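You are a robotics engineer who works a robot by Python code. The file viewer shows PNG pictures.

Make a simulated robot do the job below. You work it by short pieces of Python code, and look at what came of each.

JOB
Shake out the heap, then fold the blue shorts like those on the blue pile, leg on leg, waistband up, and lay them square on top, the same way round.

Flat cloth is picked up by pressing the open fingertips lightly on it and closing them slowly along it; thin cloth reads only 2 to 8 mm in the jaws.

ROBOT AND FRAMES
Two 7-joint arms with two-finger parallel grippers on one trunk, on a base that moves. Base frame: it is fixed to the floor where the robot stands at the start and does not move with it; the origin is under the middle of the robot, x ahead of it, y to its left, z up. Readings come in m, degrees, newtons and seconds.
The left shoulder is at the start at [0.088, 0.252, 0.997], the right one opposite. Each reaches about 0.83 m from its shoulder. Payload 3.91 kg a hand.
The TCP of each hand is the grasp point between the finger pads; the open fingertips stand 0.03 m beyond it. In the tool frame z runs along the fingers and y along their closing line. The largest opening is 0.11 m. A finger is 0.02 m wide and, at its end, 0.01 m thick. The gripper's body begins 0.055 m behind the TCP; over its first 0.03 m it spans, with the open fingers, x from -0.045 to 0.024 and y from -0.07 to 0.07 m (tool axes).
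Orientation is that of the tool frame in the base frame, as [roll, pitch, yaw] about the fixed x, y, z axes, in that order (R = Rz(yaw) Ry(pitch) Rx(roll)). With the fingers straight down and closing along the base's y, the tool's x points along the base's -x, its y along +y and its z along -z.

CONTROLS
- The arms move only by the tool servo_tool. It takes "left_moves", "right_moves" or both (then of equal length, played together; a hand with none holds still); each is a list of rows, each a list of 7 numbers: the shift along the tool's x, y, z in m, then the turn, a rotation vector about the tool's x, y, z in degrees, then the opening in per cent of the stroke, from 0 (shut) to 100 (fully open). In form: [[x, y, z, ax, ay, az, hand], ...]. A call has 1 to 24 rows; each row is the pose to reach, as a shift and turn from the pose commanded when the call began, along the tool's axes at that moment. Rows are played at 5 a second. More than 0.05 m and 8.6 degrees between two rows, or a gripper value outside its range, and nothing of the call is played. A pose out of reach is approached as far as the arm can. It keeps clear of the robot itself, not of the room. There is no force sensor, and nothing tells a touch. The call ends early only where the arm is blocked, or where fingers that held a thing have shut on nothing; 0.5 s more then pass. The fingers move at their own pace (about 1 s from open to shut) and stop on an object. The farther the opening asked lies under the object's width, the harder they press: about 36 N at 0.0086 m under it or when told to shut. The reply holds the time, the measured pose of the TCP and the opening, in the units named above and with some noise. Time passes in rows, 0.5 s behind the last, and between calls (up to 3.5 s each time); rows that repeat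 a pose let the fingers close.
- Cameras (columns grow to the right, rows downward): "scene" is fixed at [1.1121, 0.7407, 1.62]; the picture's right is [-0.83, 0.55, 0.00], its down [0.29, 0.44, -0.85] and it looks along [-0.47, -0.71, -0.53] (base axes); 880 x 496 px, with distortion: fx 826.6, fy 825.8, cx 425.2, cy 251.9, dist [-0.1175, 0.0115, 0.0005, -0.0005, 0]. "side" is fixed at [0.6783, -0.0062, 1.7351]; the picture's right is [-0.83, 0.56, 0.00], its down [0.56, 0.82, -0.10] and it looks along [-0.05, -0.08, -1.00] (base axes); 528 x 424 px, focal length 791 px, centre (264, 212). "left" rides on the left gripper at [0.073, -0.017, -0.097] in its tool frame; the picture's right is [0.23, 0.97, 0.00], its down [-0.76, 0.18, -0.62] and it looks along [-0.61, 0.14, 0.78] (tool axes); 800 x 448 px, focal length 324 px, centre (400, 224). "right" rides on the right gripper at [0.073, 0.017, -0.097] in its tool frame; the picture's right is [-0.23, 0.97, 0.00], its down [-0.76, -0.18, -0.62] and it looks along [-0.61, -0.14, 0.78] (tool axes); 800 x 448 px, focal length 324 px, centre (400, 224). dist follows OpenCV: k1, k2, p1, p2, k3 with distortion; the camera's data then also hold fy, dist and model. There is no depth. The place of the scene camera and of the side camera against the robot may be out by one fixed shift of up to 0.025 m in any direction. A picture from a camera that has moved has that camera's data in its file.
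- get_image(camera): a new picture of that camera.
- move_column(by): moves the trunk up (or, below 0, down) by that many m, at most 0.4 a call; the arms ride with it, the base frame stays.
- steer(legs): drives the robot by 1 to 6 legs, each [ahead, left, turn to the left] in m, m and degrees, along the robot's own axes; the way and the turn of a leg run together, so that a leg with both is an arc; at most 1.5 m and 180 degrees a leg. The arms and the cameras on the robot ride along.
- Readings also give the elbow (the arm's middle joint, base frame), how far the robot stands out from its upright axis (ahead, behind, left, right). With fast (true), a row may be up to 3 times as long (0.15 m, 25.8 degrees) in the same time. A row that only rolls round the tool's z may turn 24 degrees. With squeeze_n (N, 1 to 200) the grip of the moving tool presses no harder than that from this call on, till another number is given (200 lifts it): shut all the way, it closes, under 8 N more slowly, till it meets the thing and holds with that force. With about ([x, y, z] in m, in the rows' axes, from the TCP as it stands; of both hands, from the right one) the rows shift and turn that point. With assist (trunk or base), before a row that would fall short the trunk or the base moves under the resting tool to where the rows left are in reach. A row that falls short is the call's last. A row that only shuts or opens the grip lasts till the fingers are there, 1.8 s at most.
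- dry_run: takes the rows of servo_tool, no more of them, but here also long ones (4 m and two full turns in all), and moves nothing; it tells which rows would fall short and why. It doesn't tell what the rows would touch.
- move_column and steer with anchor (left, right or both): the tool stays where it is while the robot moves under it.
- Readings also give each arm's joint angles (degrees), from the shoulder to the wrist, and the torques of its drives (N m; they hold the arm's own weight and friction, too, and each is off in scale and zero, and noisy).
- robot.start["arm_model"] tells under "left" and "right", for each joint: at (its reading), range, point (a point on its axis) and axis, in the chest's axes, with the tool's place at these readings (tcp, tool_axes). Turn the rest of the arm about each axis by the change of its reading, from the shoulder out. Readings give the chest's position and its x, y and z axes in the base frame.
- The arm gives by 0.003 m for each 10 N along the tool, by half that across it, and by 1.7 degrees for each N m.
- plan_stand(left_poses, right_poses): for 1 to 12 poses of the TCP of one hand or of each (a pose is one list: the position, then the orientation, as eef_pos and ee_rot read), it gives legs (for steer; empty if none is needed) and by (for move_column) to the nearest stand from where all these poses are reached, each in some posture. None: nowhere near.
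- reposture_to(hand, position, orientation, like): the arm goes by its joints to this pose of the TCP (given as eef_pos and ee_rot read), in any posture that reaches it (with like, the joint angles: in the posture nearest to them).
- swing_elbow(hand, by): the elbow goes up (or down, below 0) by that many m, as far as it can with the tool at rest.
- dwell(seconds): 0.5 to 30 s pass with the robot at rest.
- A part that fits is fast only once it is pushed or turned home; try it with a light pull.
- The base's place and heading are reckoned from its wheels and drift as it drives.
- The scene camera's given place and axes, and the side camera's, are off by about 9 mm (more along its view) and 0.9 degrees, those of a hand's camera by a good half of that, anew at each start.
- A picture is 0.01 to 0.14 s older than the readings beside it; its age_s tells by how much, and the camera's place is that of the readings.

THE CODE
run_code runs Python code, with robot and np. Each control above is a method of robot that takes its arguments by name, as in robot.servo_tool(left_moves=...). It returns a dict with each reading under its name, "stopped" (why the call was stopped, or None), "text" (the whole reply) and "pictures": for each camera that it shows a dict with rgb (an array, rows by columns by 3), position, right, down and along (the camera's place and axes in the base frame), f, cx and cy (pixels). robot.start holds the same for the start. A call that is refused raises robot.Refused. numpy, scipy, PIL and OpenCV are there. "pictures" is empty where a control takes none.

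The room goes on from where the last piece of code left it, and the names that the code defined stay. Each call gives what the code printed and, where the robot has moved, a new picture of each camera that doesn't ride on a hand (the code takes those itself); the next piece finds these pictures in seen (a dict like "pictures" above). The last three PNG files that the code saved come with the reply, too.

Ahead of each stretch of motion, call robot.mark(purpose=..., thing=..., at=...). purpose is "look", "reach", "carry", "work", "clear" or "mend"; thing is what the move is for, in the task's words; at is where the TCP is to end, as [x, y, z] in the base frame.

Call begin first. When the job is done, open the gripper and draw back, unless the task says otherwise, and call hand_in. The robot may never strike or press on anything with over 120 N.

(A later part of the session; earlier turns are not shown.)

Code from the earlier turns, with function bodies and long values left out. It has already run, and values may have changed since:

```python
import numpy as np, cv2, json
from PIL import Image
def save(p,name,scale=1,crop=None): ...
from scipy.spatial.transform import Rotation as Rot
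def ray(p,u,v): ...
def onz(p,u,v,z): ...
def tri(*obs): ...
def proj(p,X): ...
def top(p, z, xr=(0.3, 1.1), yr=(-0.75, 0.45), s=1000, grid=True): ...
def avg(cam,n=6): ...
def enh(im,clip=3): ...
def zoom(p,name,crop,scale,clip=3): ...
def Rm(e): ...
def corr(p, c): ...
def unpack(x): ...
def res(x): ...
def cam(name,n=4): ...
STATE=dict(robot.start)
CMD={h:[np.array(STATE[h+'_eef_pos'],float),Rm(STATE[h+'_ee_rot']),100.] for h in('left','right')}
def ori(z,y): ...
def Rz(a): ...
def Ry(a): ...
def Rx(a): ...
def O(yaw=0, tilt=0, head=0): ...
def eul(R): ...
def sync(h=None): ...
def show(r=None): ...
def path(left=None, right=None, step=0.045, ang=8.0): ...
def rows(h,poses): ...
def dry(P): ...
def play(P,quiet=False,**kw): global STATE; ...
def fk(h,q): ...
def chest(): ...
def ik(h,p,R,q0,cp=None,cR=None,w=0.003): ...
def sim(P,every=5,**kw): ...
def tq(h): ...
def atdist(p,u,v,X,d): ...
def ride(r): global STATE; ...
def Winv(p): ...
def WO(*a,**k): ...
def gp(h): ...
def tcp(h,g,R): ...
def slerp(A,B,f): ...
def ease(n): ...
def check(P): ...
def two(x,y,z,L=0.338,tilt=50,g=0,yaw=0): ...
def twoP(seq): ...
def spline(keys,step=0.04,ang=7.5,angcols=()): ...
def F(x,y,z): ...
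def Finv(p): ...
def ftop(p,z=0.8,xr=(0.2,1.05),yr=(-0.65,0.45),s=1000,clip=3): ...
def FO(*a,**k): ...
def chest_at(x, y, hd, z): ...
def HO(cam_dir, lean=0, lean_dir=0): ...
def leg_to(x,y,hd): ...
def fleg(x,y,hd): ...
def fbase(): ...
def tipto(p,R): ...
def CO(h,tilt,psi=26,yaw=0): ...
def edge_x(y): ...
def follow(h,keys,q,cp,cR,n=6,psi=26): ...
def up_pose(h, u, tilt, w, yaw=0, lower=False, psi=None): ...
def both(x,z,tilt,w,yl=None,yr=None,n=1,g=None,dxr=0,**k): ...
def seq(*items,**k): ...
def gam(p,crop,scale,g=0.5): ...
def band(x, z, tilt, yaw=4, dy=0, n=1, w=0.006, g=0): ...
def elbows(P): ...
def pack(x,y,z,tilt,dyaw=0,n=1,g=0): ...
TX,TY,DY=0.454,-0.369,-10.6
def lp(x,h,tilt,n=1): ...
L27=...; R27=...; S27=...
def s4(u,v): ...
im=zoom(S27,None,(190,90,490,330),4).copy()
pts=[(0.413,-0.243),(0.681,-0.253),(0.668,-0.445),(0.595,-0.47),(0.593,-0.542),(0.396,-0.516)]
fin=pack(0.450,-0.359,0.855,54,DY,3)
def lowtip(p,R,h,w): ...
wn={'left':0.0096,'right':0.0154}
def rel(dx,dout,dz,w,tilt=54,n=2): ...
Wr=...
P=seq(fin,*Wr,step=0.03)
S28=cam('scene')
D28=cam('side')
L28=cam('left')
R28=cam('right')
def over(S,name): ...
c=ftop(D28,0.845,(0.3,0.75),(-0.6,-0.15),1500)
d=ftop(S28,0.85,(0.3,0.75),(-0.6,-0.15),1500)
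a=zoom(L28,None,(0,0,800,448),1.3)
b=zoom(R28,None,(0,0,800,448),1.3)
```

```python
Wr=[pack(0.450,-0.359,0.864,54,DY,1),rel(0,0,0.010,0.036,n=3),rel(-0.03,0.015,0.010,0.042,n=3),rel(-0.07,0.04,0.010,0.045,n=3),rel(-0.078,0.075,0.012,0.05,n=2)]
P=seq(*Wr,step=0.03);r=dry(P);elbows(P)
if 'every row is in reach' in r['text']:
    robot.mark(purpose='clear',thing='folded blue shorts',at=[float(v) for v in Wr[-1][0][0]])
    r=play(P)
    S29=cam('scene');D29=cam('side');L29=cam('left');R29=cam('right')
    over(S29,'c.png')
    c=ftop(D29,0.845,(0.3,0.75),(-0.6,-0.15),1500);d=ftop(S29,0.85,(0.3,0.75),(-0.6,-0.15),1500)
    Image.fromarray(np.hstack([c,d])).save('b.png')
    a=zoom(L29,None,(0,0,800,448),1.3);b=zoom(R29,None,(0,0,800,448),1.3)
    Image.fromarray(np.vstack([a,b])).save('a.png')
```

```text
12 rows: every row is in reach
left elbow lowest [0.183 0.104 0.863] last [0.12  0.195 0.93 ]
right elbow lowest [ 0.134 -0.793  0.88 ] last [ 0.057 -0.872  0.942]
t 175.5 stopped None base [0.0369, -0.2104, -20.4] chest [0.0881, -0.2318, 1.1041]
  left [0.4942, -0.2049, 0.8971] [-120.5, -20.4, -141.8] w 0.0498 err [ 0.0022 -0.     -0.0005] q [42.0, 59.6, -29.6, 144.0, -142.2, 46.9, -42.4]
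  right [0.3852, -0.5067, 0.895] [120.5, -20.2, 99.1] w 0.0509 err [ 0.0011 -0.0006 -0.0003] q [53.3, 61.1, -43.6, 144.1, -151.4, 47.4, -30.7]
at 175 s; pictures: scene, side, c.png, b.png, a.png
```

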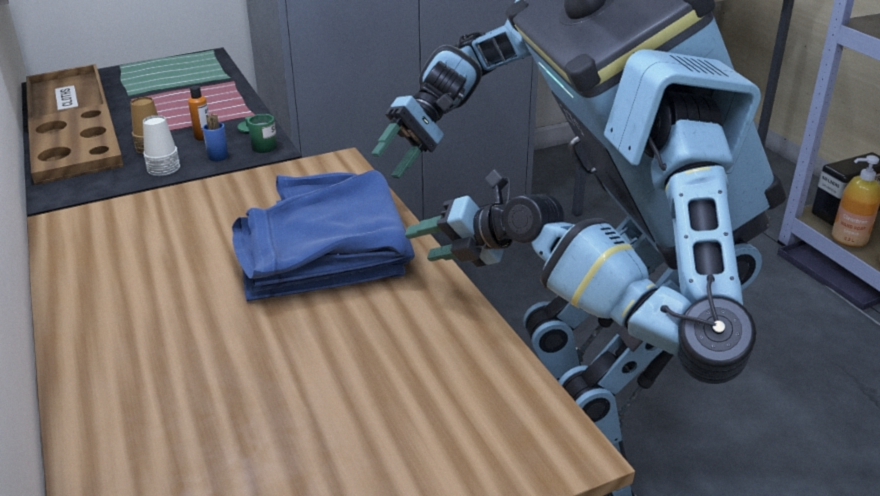

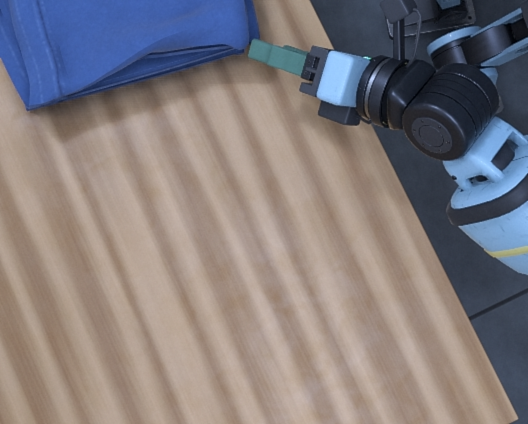

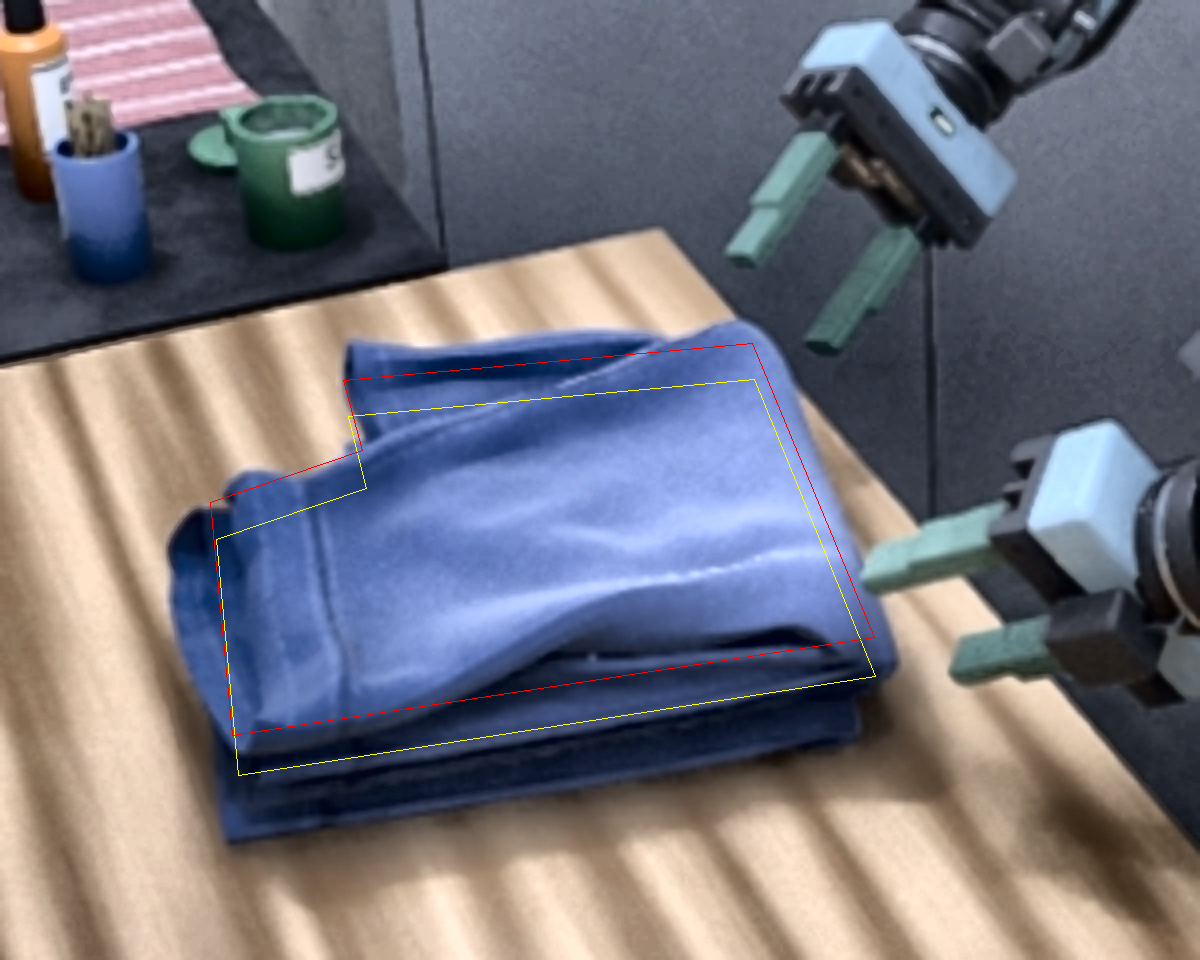

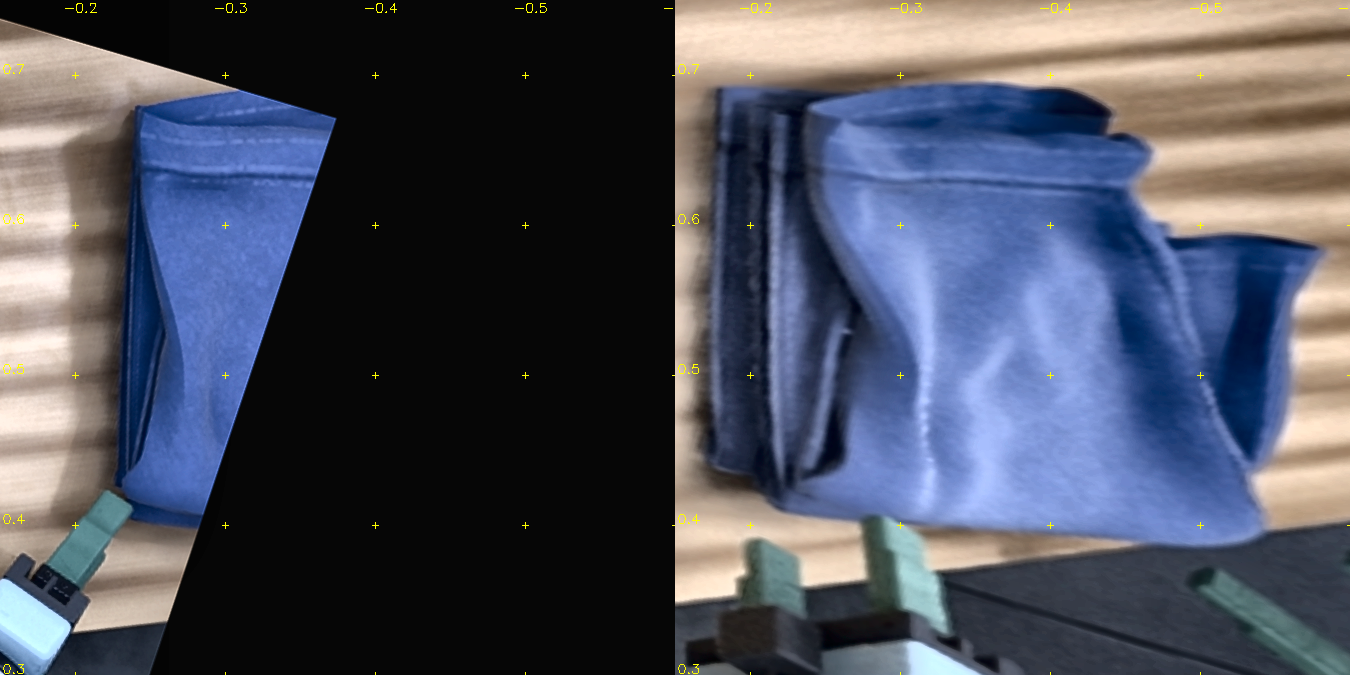

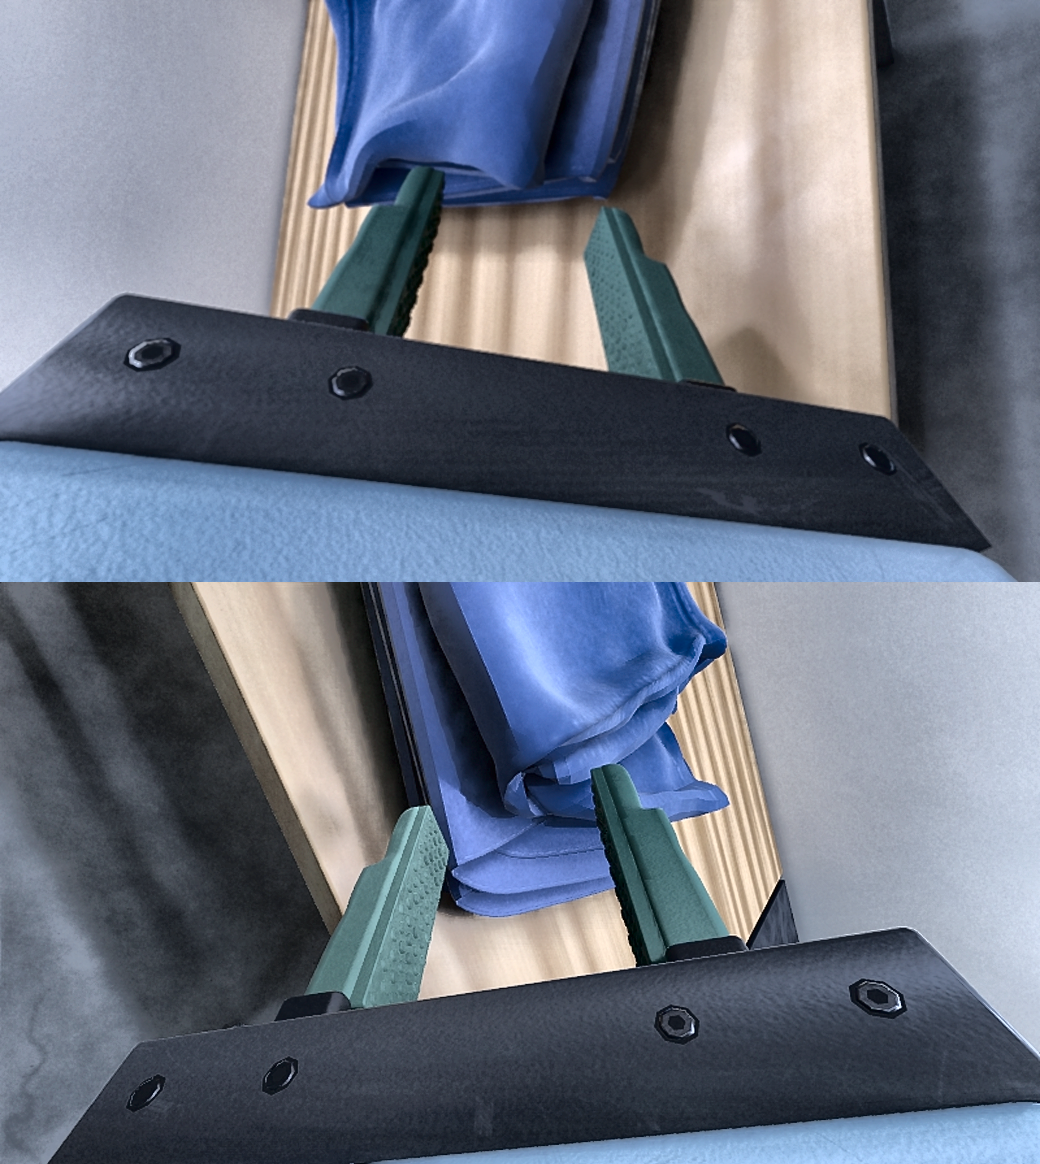

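```python
def s4(u,v): return (S29,190+u/4,90+v/4)
for nm,o in dict(hem=[s4(350,342),(R29,728/1.3,797/1.3-448)],nr=[s4(735,322),(R29,515/1.3,765/1.3-448)],wr=[s4(245,472),(R29,700/1.3,636/1.3-448)],wr2=[s4(195,510),(R29,722/1.3,645/1.3-448)],wl=[s4(240,750),(L29,310/1.3,203/1.3)],wlD=[s4(240,750),(D29,27,105)],nl=[s4(885,665),(L29,530/1.3,188/1.3)],nlD=[(D29,246,50),(L29,530/1.3,188/1.3)]).items():
    t=tri(*o);print(nm,Finv(t[0]).round(3),t[1])
a=zoom(L29,None,(220,0,520,180),4,3);b=zoom(R29,None,(280,0,580,270),4,3)
Image.fromarray(np.vstack([a,b])).save('a.png')
zoom(D29,'b.png',(0,0,280,130),5)
zoom(S29,'c.png',(215,155,435,315),6)
```

```text
hem [ 0.589 -0.519  0.881] [0.0002, 0.0002]
nr [ 0.403 -0.484  0.87 ] [0.0101, 0.0101]
wr [ 0.648 -0.399  0.876] [0.0107, 0.0107]
wr2 [ 0.677 -0.399  0.873] [0.0004, 0.0004]
wl [ 0.68  -0.248  0.854] [0.0079, 0.0079]
wlD [ 0.678 -0.246  0.846] [0.0007, 0.0007]
nl [ 0.416 -0.23   0.851] [0.0072, 0.0072]
nlD [ 0.423 -0.231  0.85 ] [0.0048, 0.0048]
at 175 s; pictures: a.png, b.png, c.png
```

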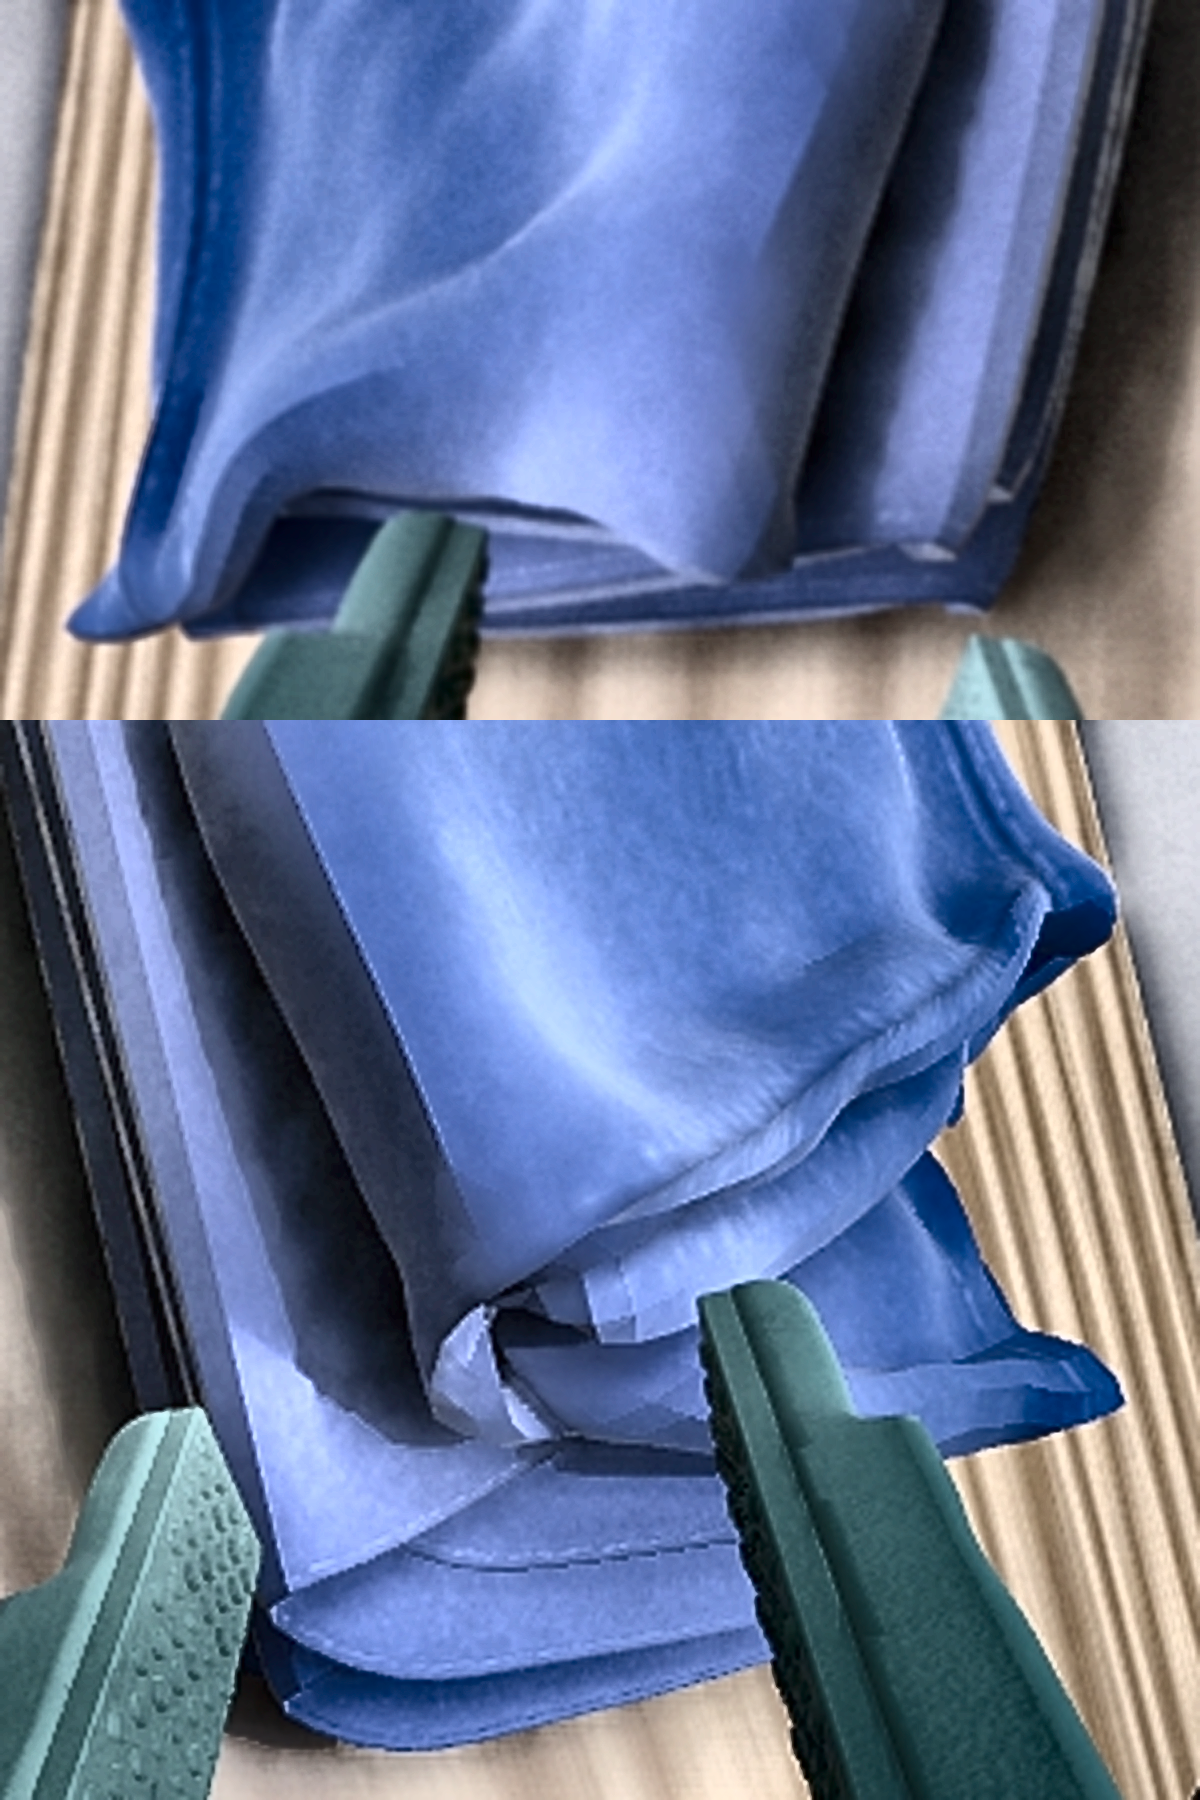

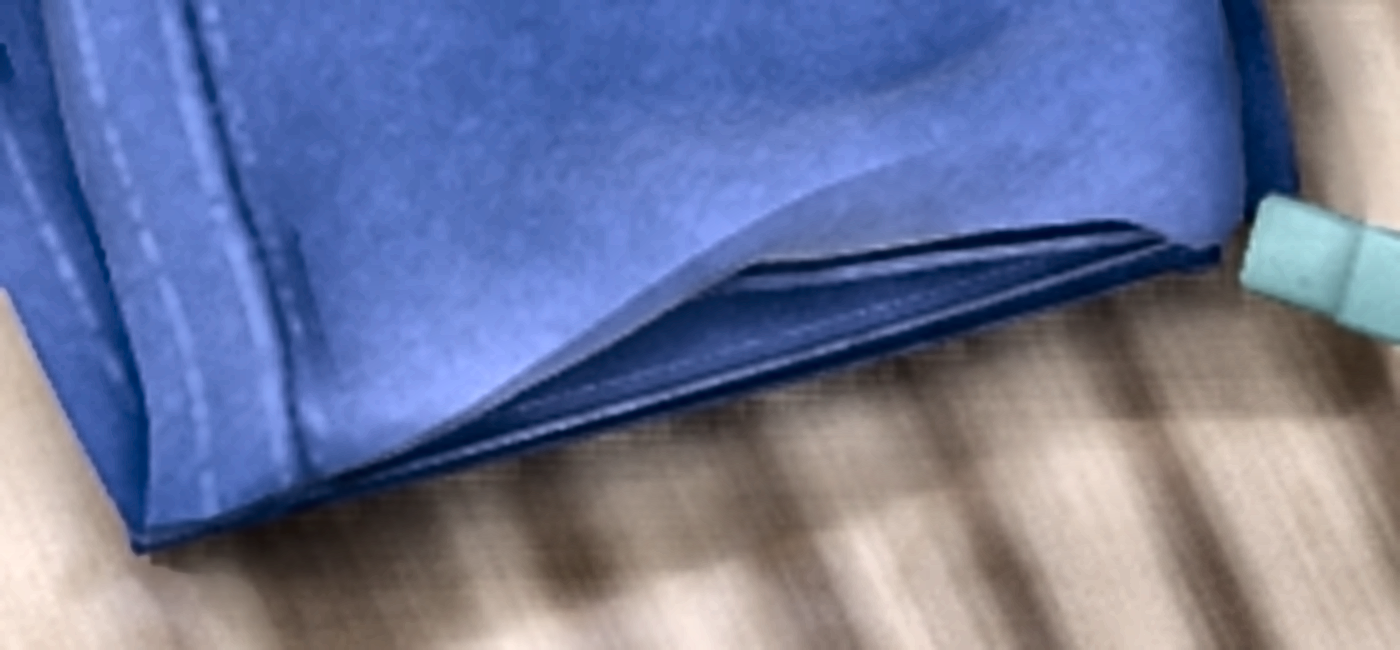

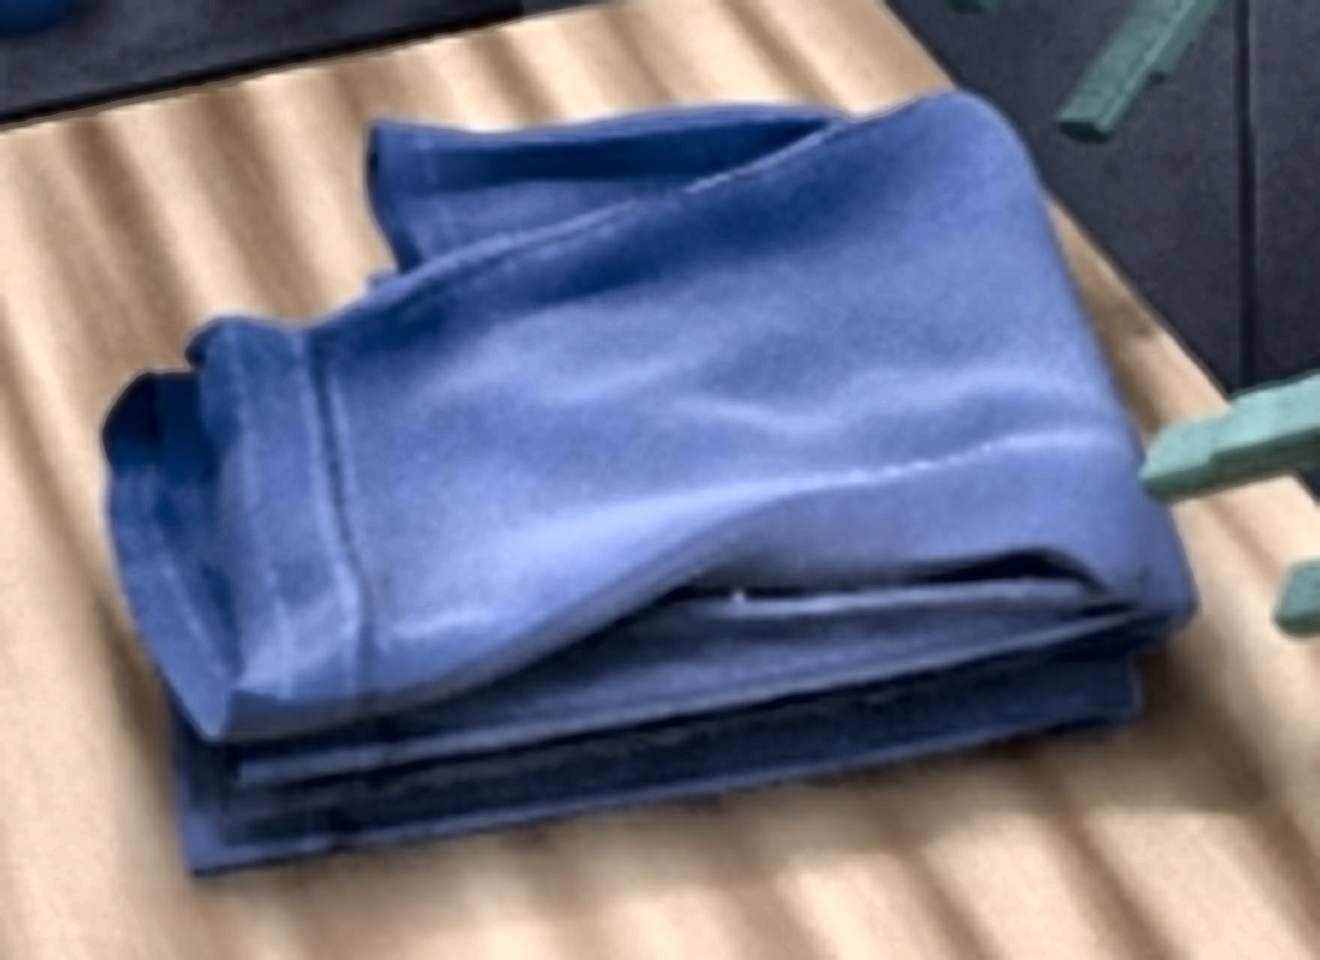

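```python
def campose(h,p,R):
    c=L29 if h=='left' else R29;p0=np.array(STATE[h+'_eef_pos']);R0=Rot.from_euler('xyz',STATE[h+'_ee_rot'],degrees=True).as_matrix()
    q=dict(c);M=R@R0.T
    q['position']=p+M@(c['position']-p0)
    for k in('right','down','along'): q[k]=M@c[k]
    return q
def tp(h,t,tilt,psi,g,n=1,yaw=5+DY):
    R=CO(h,tilt,psi,yaw);return [F(*t)-R[:,2]*0.03,R,g,n]
Wl=[tp('left',(0.42,-0.17,0.94),42,30,70),tp('left',(0.47,-0.15,1.03),18,15,100)]
Wr_=[tp('right',(0.41,-0.54,0.94),42,30,70),tp('right',(0.46,-0.57,1.03),18,15,100)]
P=path(left=Wl,right=Wr_,step=0.035);r=dry(P);elbows(P)
for h,w in(('left',Wl),('right',Wr_)):
    q=campose(h,w[-1][0],w[-1][1]);print(h,Finv(q['position']).round(3),proj(q,np.array([F(x,y,0.86) for x,y in pts])).round(0).tolist())
```

```text
7 rows: left hand would fall short: row 1 (row 1: joint 4 at its end (1 is at the shoulder); short by 0.027 m and 5.0 degrees; another posture of the arm reaches the last pose; with assist the robot looks for a place from which the rows are in reach)
left elbow lowest [0.135 0.199 0.943] last [0.293 0.119 1.034]
right elbow lowest [ 0.073 -0.875  0.956] last [ 0.228 -0.813  1.052]
left [ 0.439 -0.179  1.165] [[540.0, 23.0], [237.0, -17.0], [237.0, -350.0], [338.0, -427.0], [349.0, -652.0], [752.0, -668.0]]
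right [ 0.436 -0.532  1.163] [[17.0, -474.0], [504.0, -505.0], [533.0, -94.0], [461.0, -33.0], [477.0, 60.0], [256.0, 104.0]]
at 175 s; pictures: scene, side
```

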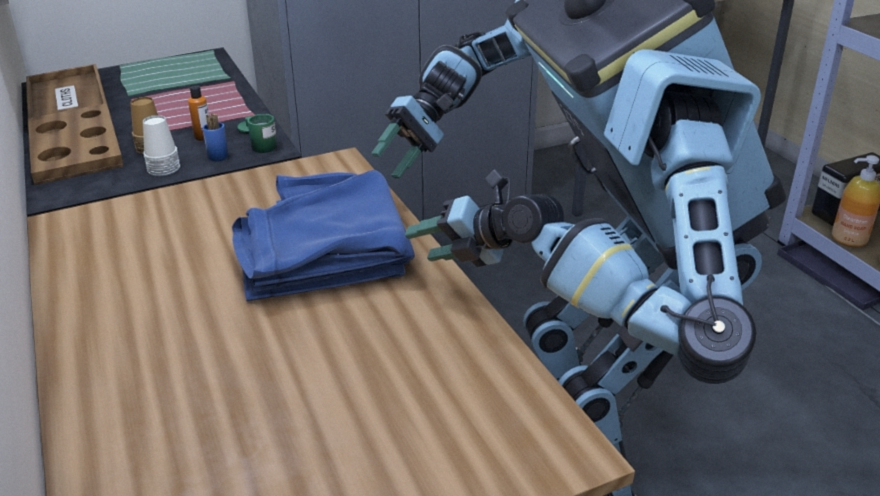

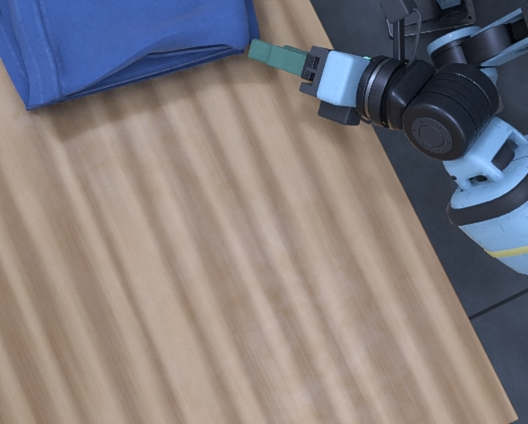

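```python
for h in('left','right'):
    q=campose(h,CMD[h][0]+[0,0,0.15],CMD[h][1]);print('col',h,Finv(q['position']).round(3),proj(q,np.array([F(x,y,0.86) for x,y in pts])).round(0).tolist())
Wl=[tp('left',(0.435,-0.215,0.925),50,38,70),tp('left',(0.52,-0.22,1.04),32,48,100)]
Wr_=[tp('right',(0.415,-0.51,0.925),50,38,70),tp('right',(0.50,-0.53,1.04),32,48,100)]
P=path(left=Wl,right=Wr_,step=0.035);r=dry(P);elbows(P)
for h,w in(('left',Wl),('right',Wr_)):
    print(h,'tips now',Finv(CMD[h][0]+CMD[h][1][:,2]*0.03).round(3))
    q=campose(h,w[-1][0],w[-1][1]);print(h,Finv(q['position']).round(3),proj(q,np.array([F(x,y,0.86) for x,y in pts])).round(0).tolist())
```

```text
col left [ 0.291 -0.184  1.127] [[531.0, 183.0], [349.0, 183.0], [371.0, 51.0], [409.0, 13.0], [417.0, -42.0], [583.0, -136.0]]
col right [ 0.269 -0.503  1.125] [[200.0, -96.0], [413.0, -0.0], [440.0, 137.0], [413.0, 159.0], [425.0, 214.0], [279.0, 237.0]]
7 rows: every row is in reach
left elbow lowest [0.141 0.189 0.929] last [0.275 0.118 0.981]
right elbow lowest [ 0.073 -0.873  0.952] last [ 0.189 -0.834  1.003]
left tips now [ 0.393 -0.214  0.883]
left [ 0.468 -0.166  1.16 ] [[603.0, 212.0], [329.0, 212.0], [355.0, 63.0], [411.0, 32.0], [415.0, -18.0], [604.0, -58.0]]
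right tips now [ 0.374 -0.498  0.881]
right [ 0.439 -0.568  1.161] [[170.0, -34.0], [421.0, 7.0], [452.0, 148.0], [402.0, 174.0], [417.0, 239.0], [195.0, 254.0]]
at 175 s; pictures: scene, side
```

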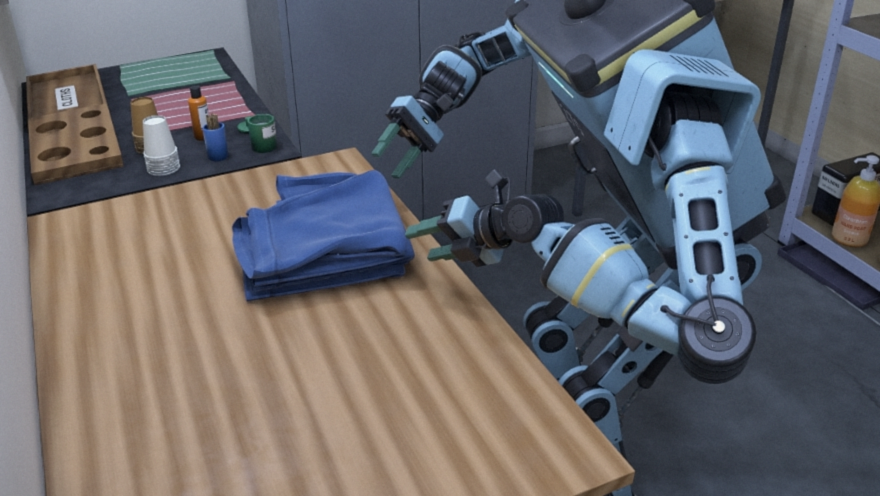

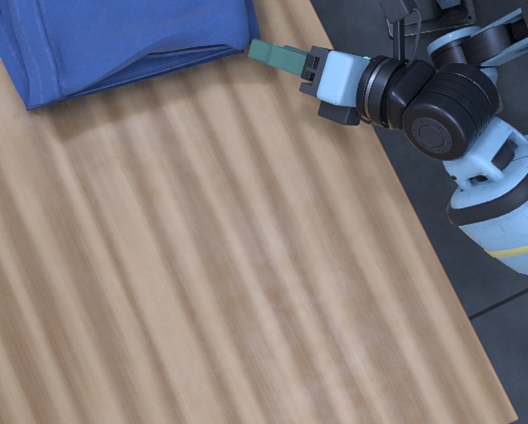

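```python
Wl=[tp('left',(0.435,-0.21,0.928),51,38,48),tp('left',(0.53,-0.225,1.06),32,50,100)]
Wr_=[tp('right',(0.412,-0.515,0.932),51,38,48),tp('right',(0.51,-0.53,1.06),32,50,100)]
P=path(left=Wl,right=Wr_,step=0.035);r=dry(P)
if 'every row is in reach' in r['text']:
    robot.mark(purpose='clear',thing='folded blue shorts',at=[float(v) for v in Wl[-1][0]])
    r=play(P)
    S30=cam('scene');D30=cam('side');L30=cam('left');R30=cam('right')
    c=ftop(L30,0.855,(0.33,0.75),(-0.6,-0.18),1800);d=ftop(R30,0.855,(0.33,0.75),(-0.6,-0.18),1800)
    Image.fromarray(np.hstack([c,d])).save('b.png')
    a=zoom(L30,None,(200,0,700,280),2.5);b=zoom(R30,None,(100,0,600,300),2.5)
    Image.fromarray(np.vstack([a,b])).save('a.png')
```

```text
7 rows: every row is in reach
t 177.3 stopped None base [0.0369, -0.2104, -20.4] chest [0.088, -0.232, 1.1046]
  left [0.6316, -0.251, 1.0769] [-135.8, -40.4, -143.7] w 0.1097 err [-0.0006 -0.0001  0.0005] q [91.7, 42.6, -32.8, 102.1, -86.2, 75.2, -58.4]
  right [0.5135, -0.5821, 1.0771] [135.8, -40.5, 101.0] w 0.11 err [-0.0002 -0.0002  0.0007] q [96.3, 47.3, -40.7, 101.6, -82.4, 69.1, -58.3]
at 177 s; pictures: scene, side, b.png, a.png
```

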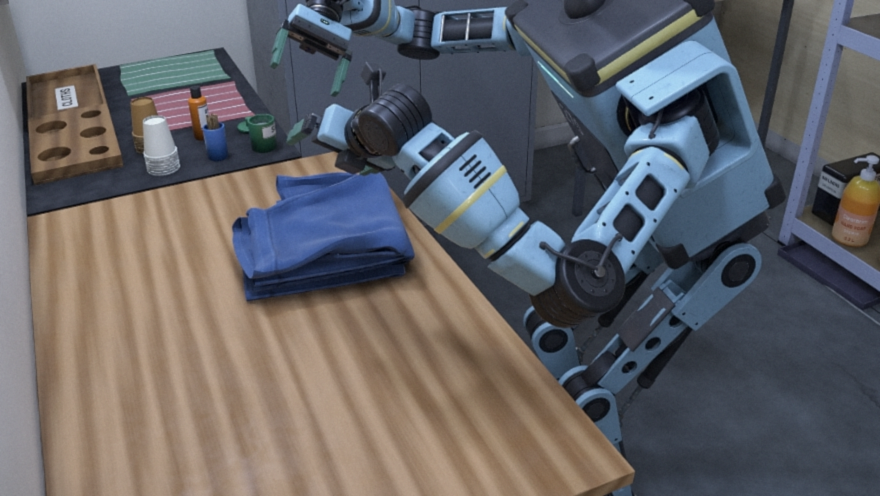

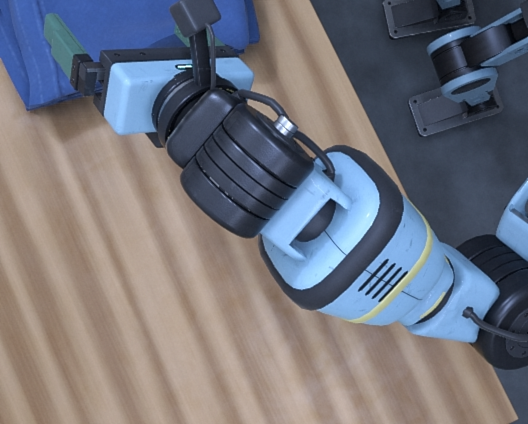

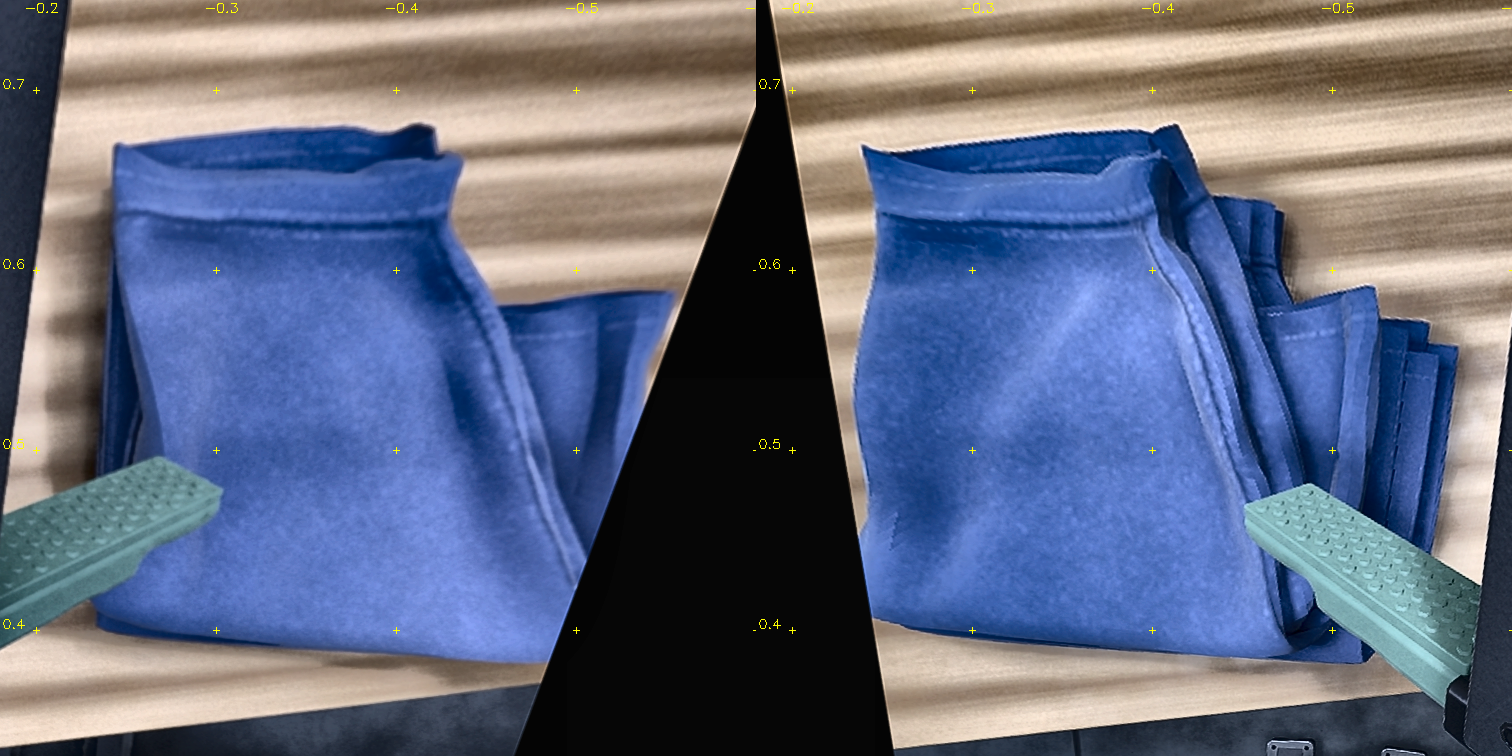

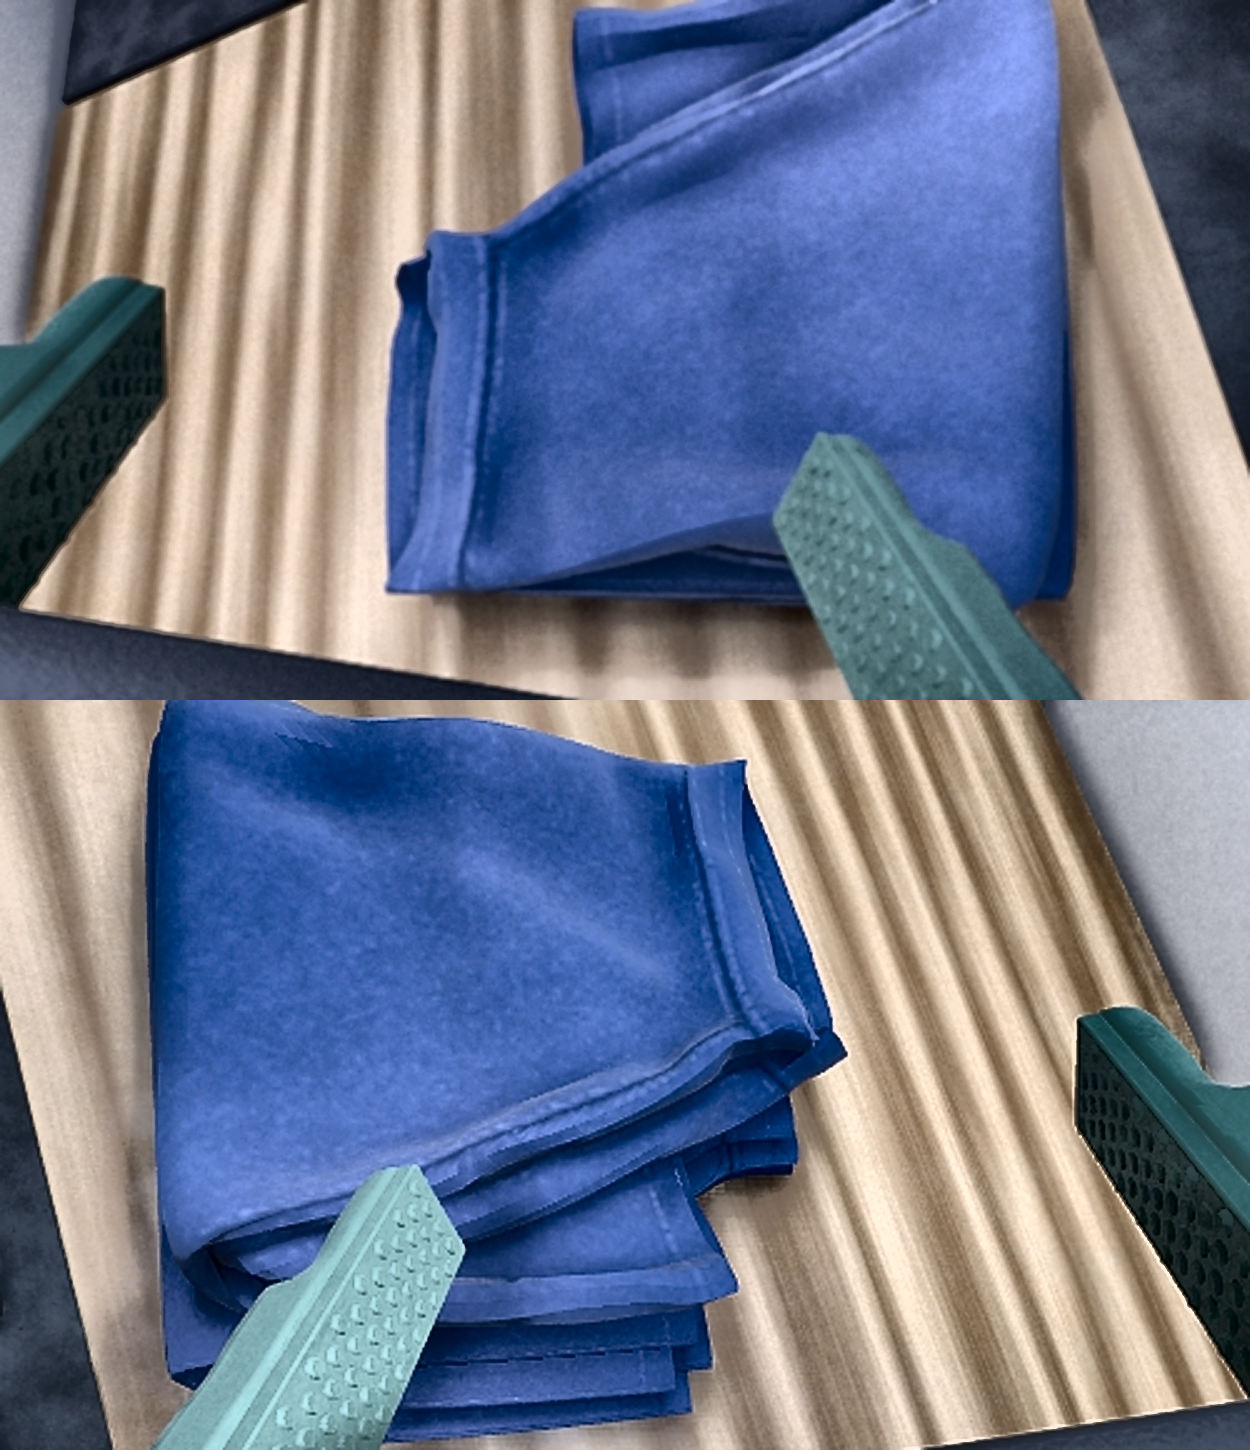

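```python
def l(u,v): return (L30,200+u/2.5,v/2.5)
def rr(u,v): return (R30,100+u/2.5,(v-700)/2.5)
def s6(u,v): return (S29,215+u/6,155+v/6)
for nm,o in dict(wl=[l(388,590),rr(746,762)],wl_stitch=[l(462,585),rr(688,768)],wr_top=[l(432,235),rr(815,1035)],wr_stitch=[l(492,236),rr(738,1022)],wr_low=[l(402,263),rr(833,1033)],hem=[l(577,10),rr(737,1292)],hemS=[s6(375,122),rr(737,1292)]).items():
    t=tri(*o);print(nm,Finv(t[0]).round(3),t[1])
for nm,o,z in [('pile hem top',rr(712,1368),0.835),('pile hem 2',rr(675,1392),0.82),('pile hem 3',rr(690,1410),0.805),('pile nr',rr(170,1375),0.835),('pkg nr',rr(185,1255),0.872),('pkg nr low',rr(245,1320),0.845),('pile wr',rr(797,1140),0.83),('pile nl',l(1070,597),0.835),('pkg nl',l(1030,605),0.85),('lower leg hem?',rr(700,1345),0.84)]:
    print(nm,Finv(onz(*o,z)).round(3))
zoom(R30,'a.png',(150,100,470,310),5,4)
# dense height by plane sweep
zs=np.arange(0.82,0.905,0.003);best=[]
for z in zs:
    ims=[]
    for p in(L30,R30,S30):
        g=cv2.cvtColor(ftop(p,z,(0.38,0.70),(-0.56,-0.21),1000,clip=0),cv2.COLOR_RGB2GRAY).astype(np.float32)
        ims.append(g)
print('ok')
```

```text
wl [ 0.667 -0.243  0.857] [0.0004, 0.0004]
wl_stitch [ 0.634 -0.246  0.852] [0.0017, 0.0017]
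wr_top [ 0.649 -0.415  0.878] [0.0009, 0.0009]
wr_stitch [ 0.614 -0.407  0.878] [0.0017, 0.0017]
wr_low [ 0.668 -0.409  0.869] [0.001, 0.001]
hem [ 0.58  -0.528  0.877] [0.001, 0.001]
hemS [ 0.585 -0.528  0.875] [0.0032, 0.0032]
pile hem top [ 0.579 -0.553  0.835]
pile hem 2 [ 0.564 -0.56   0.82 ]
pile hem 3 [ 0.574 -0.569  0.805]
pile nr [ 0.378 -0.514  0.835]
pkg nr [ 0.394 -0.482  0.872]
pkg nr low [ 0.404 -0.501  0.845]
pile wr [ 0.655 -0.448  0.83 ]
pile nl [ 0.395 -0.238  0.835]
pkg nl [ 0.411 -0.232  0.85 ]
lower leg hem? [ 0.574 -0.543  0.84 ]
ok
at 177 s; pictures: a.png
```

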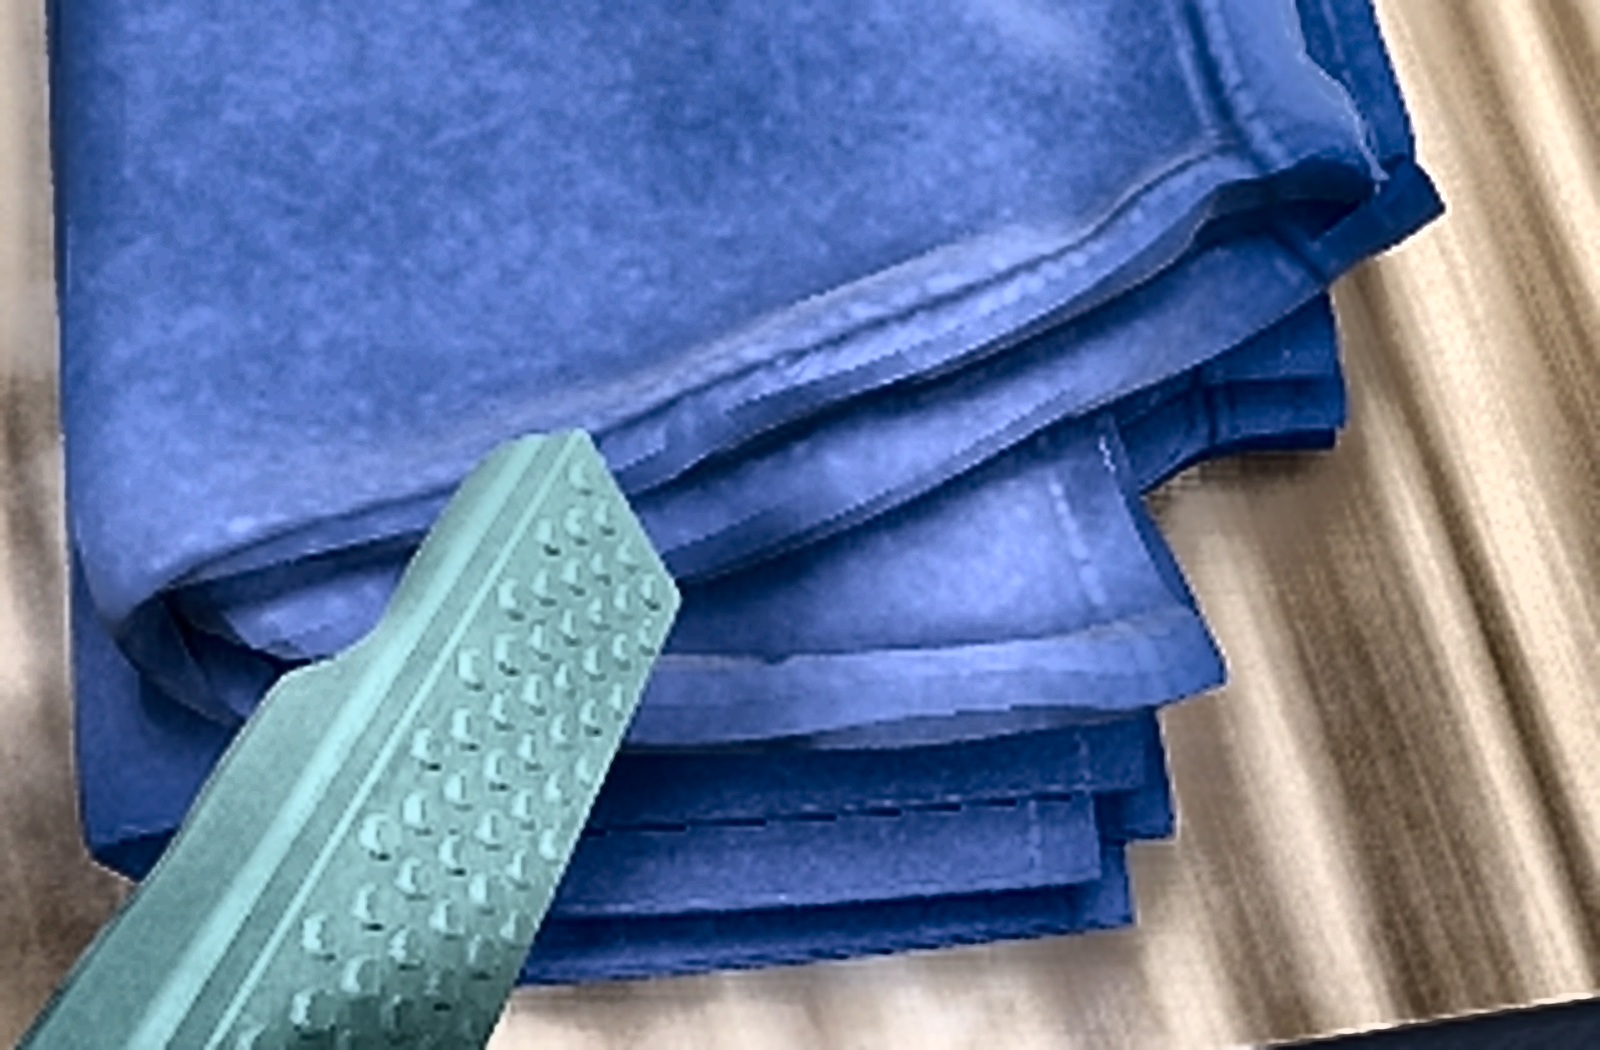

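```python
for nm,o in dict(ridge=[s6(780,492),(D29,830/5,190/5)],ridge2=[s6(620,540),(D29,650/5,310/5)],edge=[s6(690,590),(D29,745/5,265/5)],gap=[s6(1040,550),(D29,1125/5,220/5)]).items():
    t=tri(*o);print(nm,Finv(t[0]).round(3),t[1])
s0=robot.start['pictures']['scene']['rgb'];s1=S30['rgb']
Image.fromarray(np.vstack([cv2.resize(s0,None,fx=1.4,fy=1.4),cv2.resize(s1.astype(np.uint8),None,fx=1.4,fy=1.4)])).save('a.png')
a=zoom({'rgb':s0},None,(215,155,435,315),4);b=zoom(S30,None,(215,155,435,315),4)
Image.fromarray(np.hstack([a,b])).save('b.png')
```

```text
ridge [ 0.51  -0.258  0.883] [0.0058, 0.0058]
ridge2 [ 0.556 -0.245  0.884] [0.0067, 0.0067]
edge [ 0.536 -0.258  0.856] [0.0075, 0.0075]
gap [ 0.447 -0.236  0.865] [0.002, 0.002]
at 177 s; pictures: a.png, b.png
```

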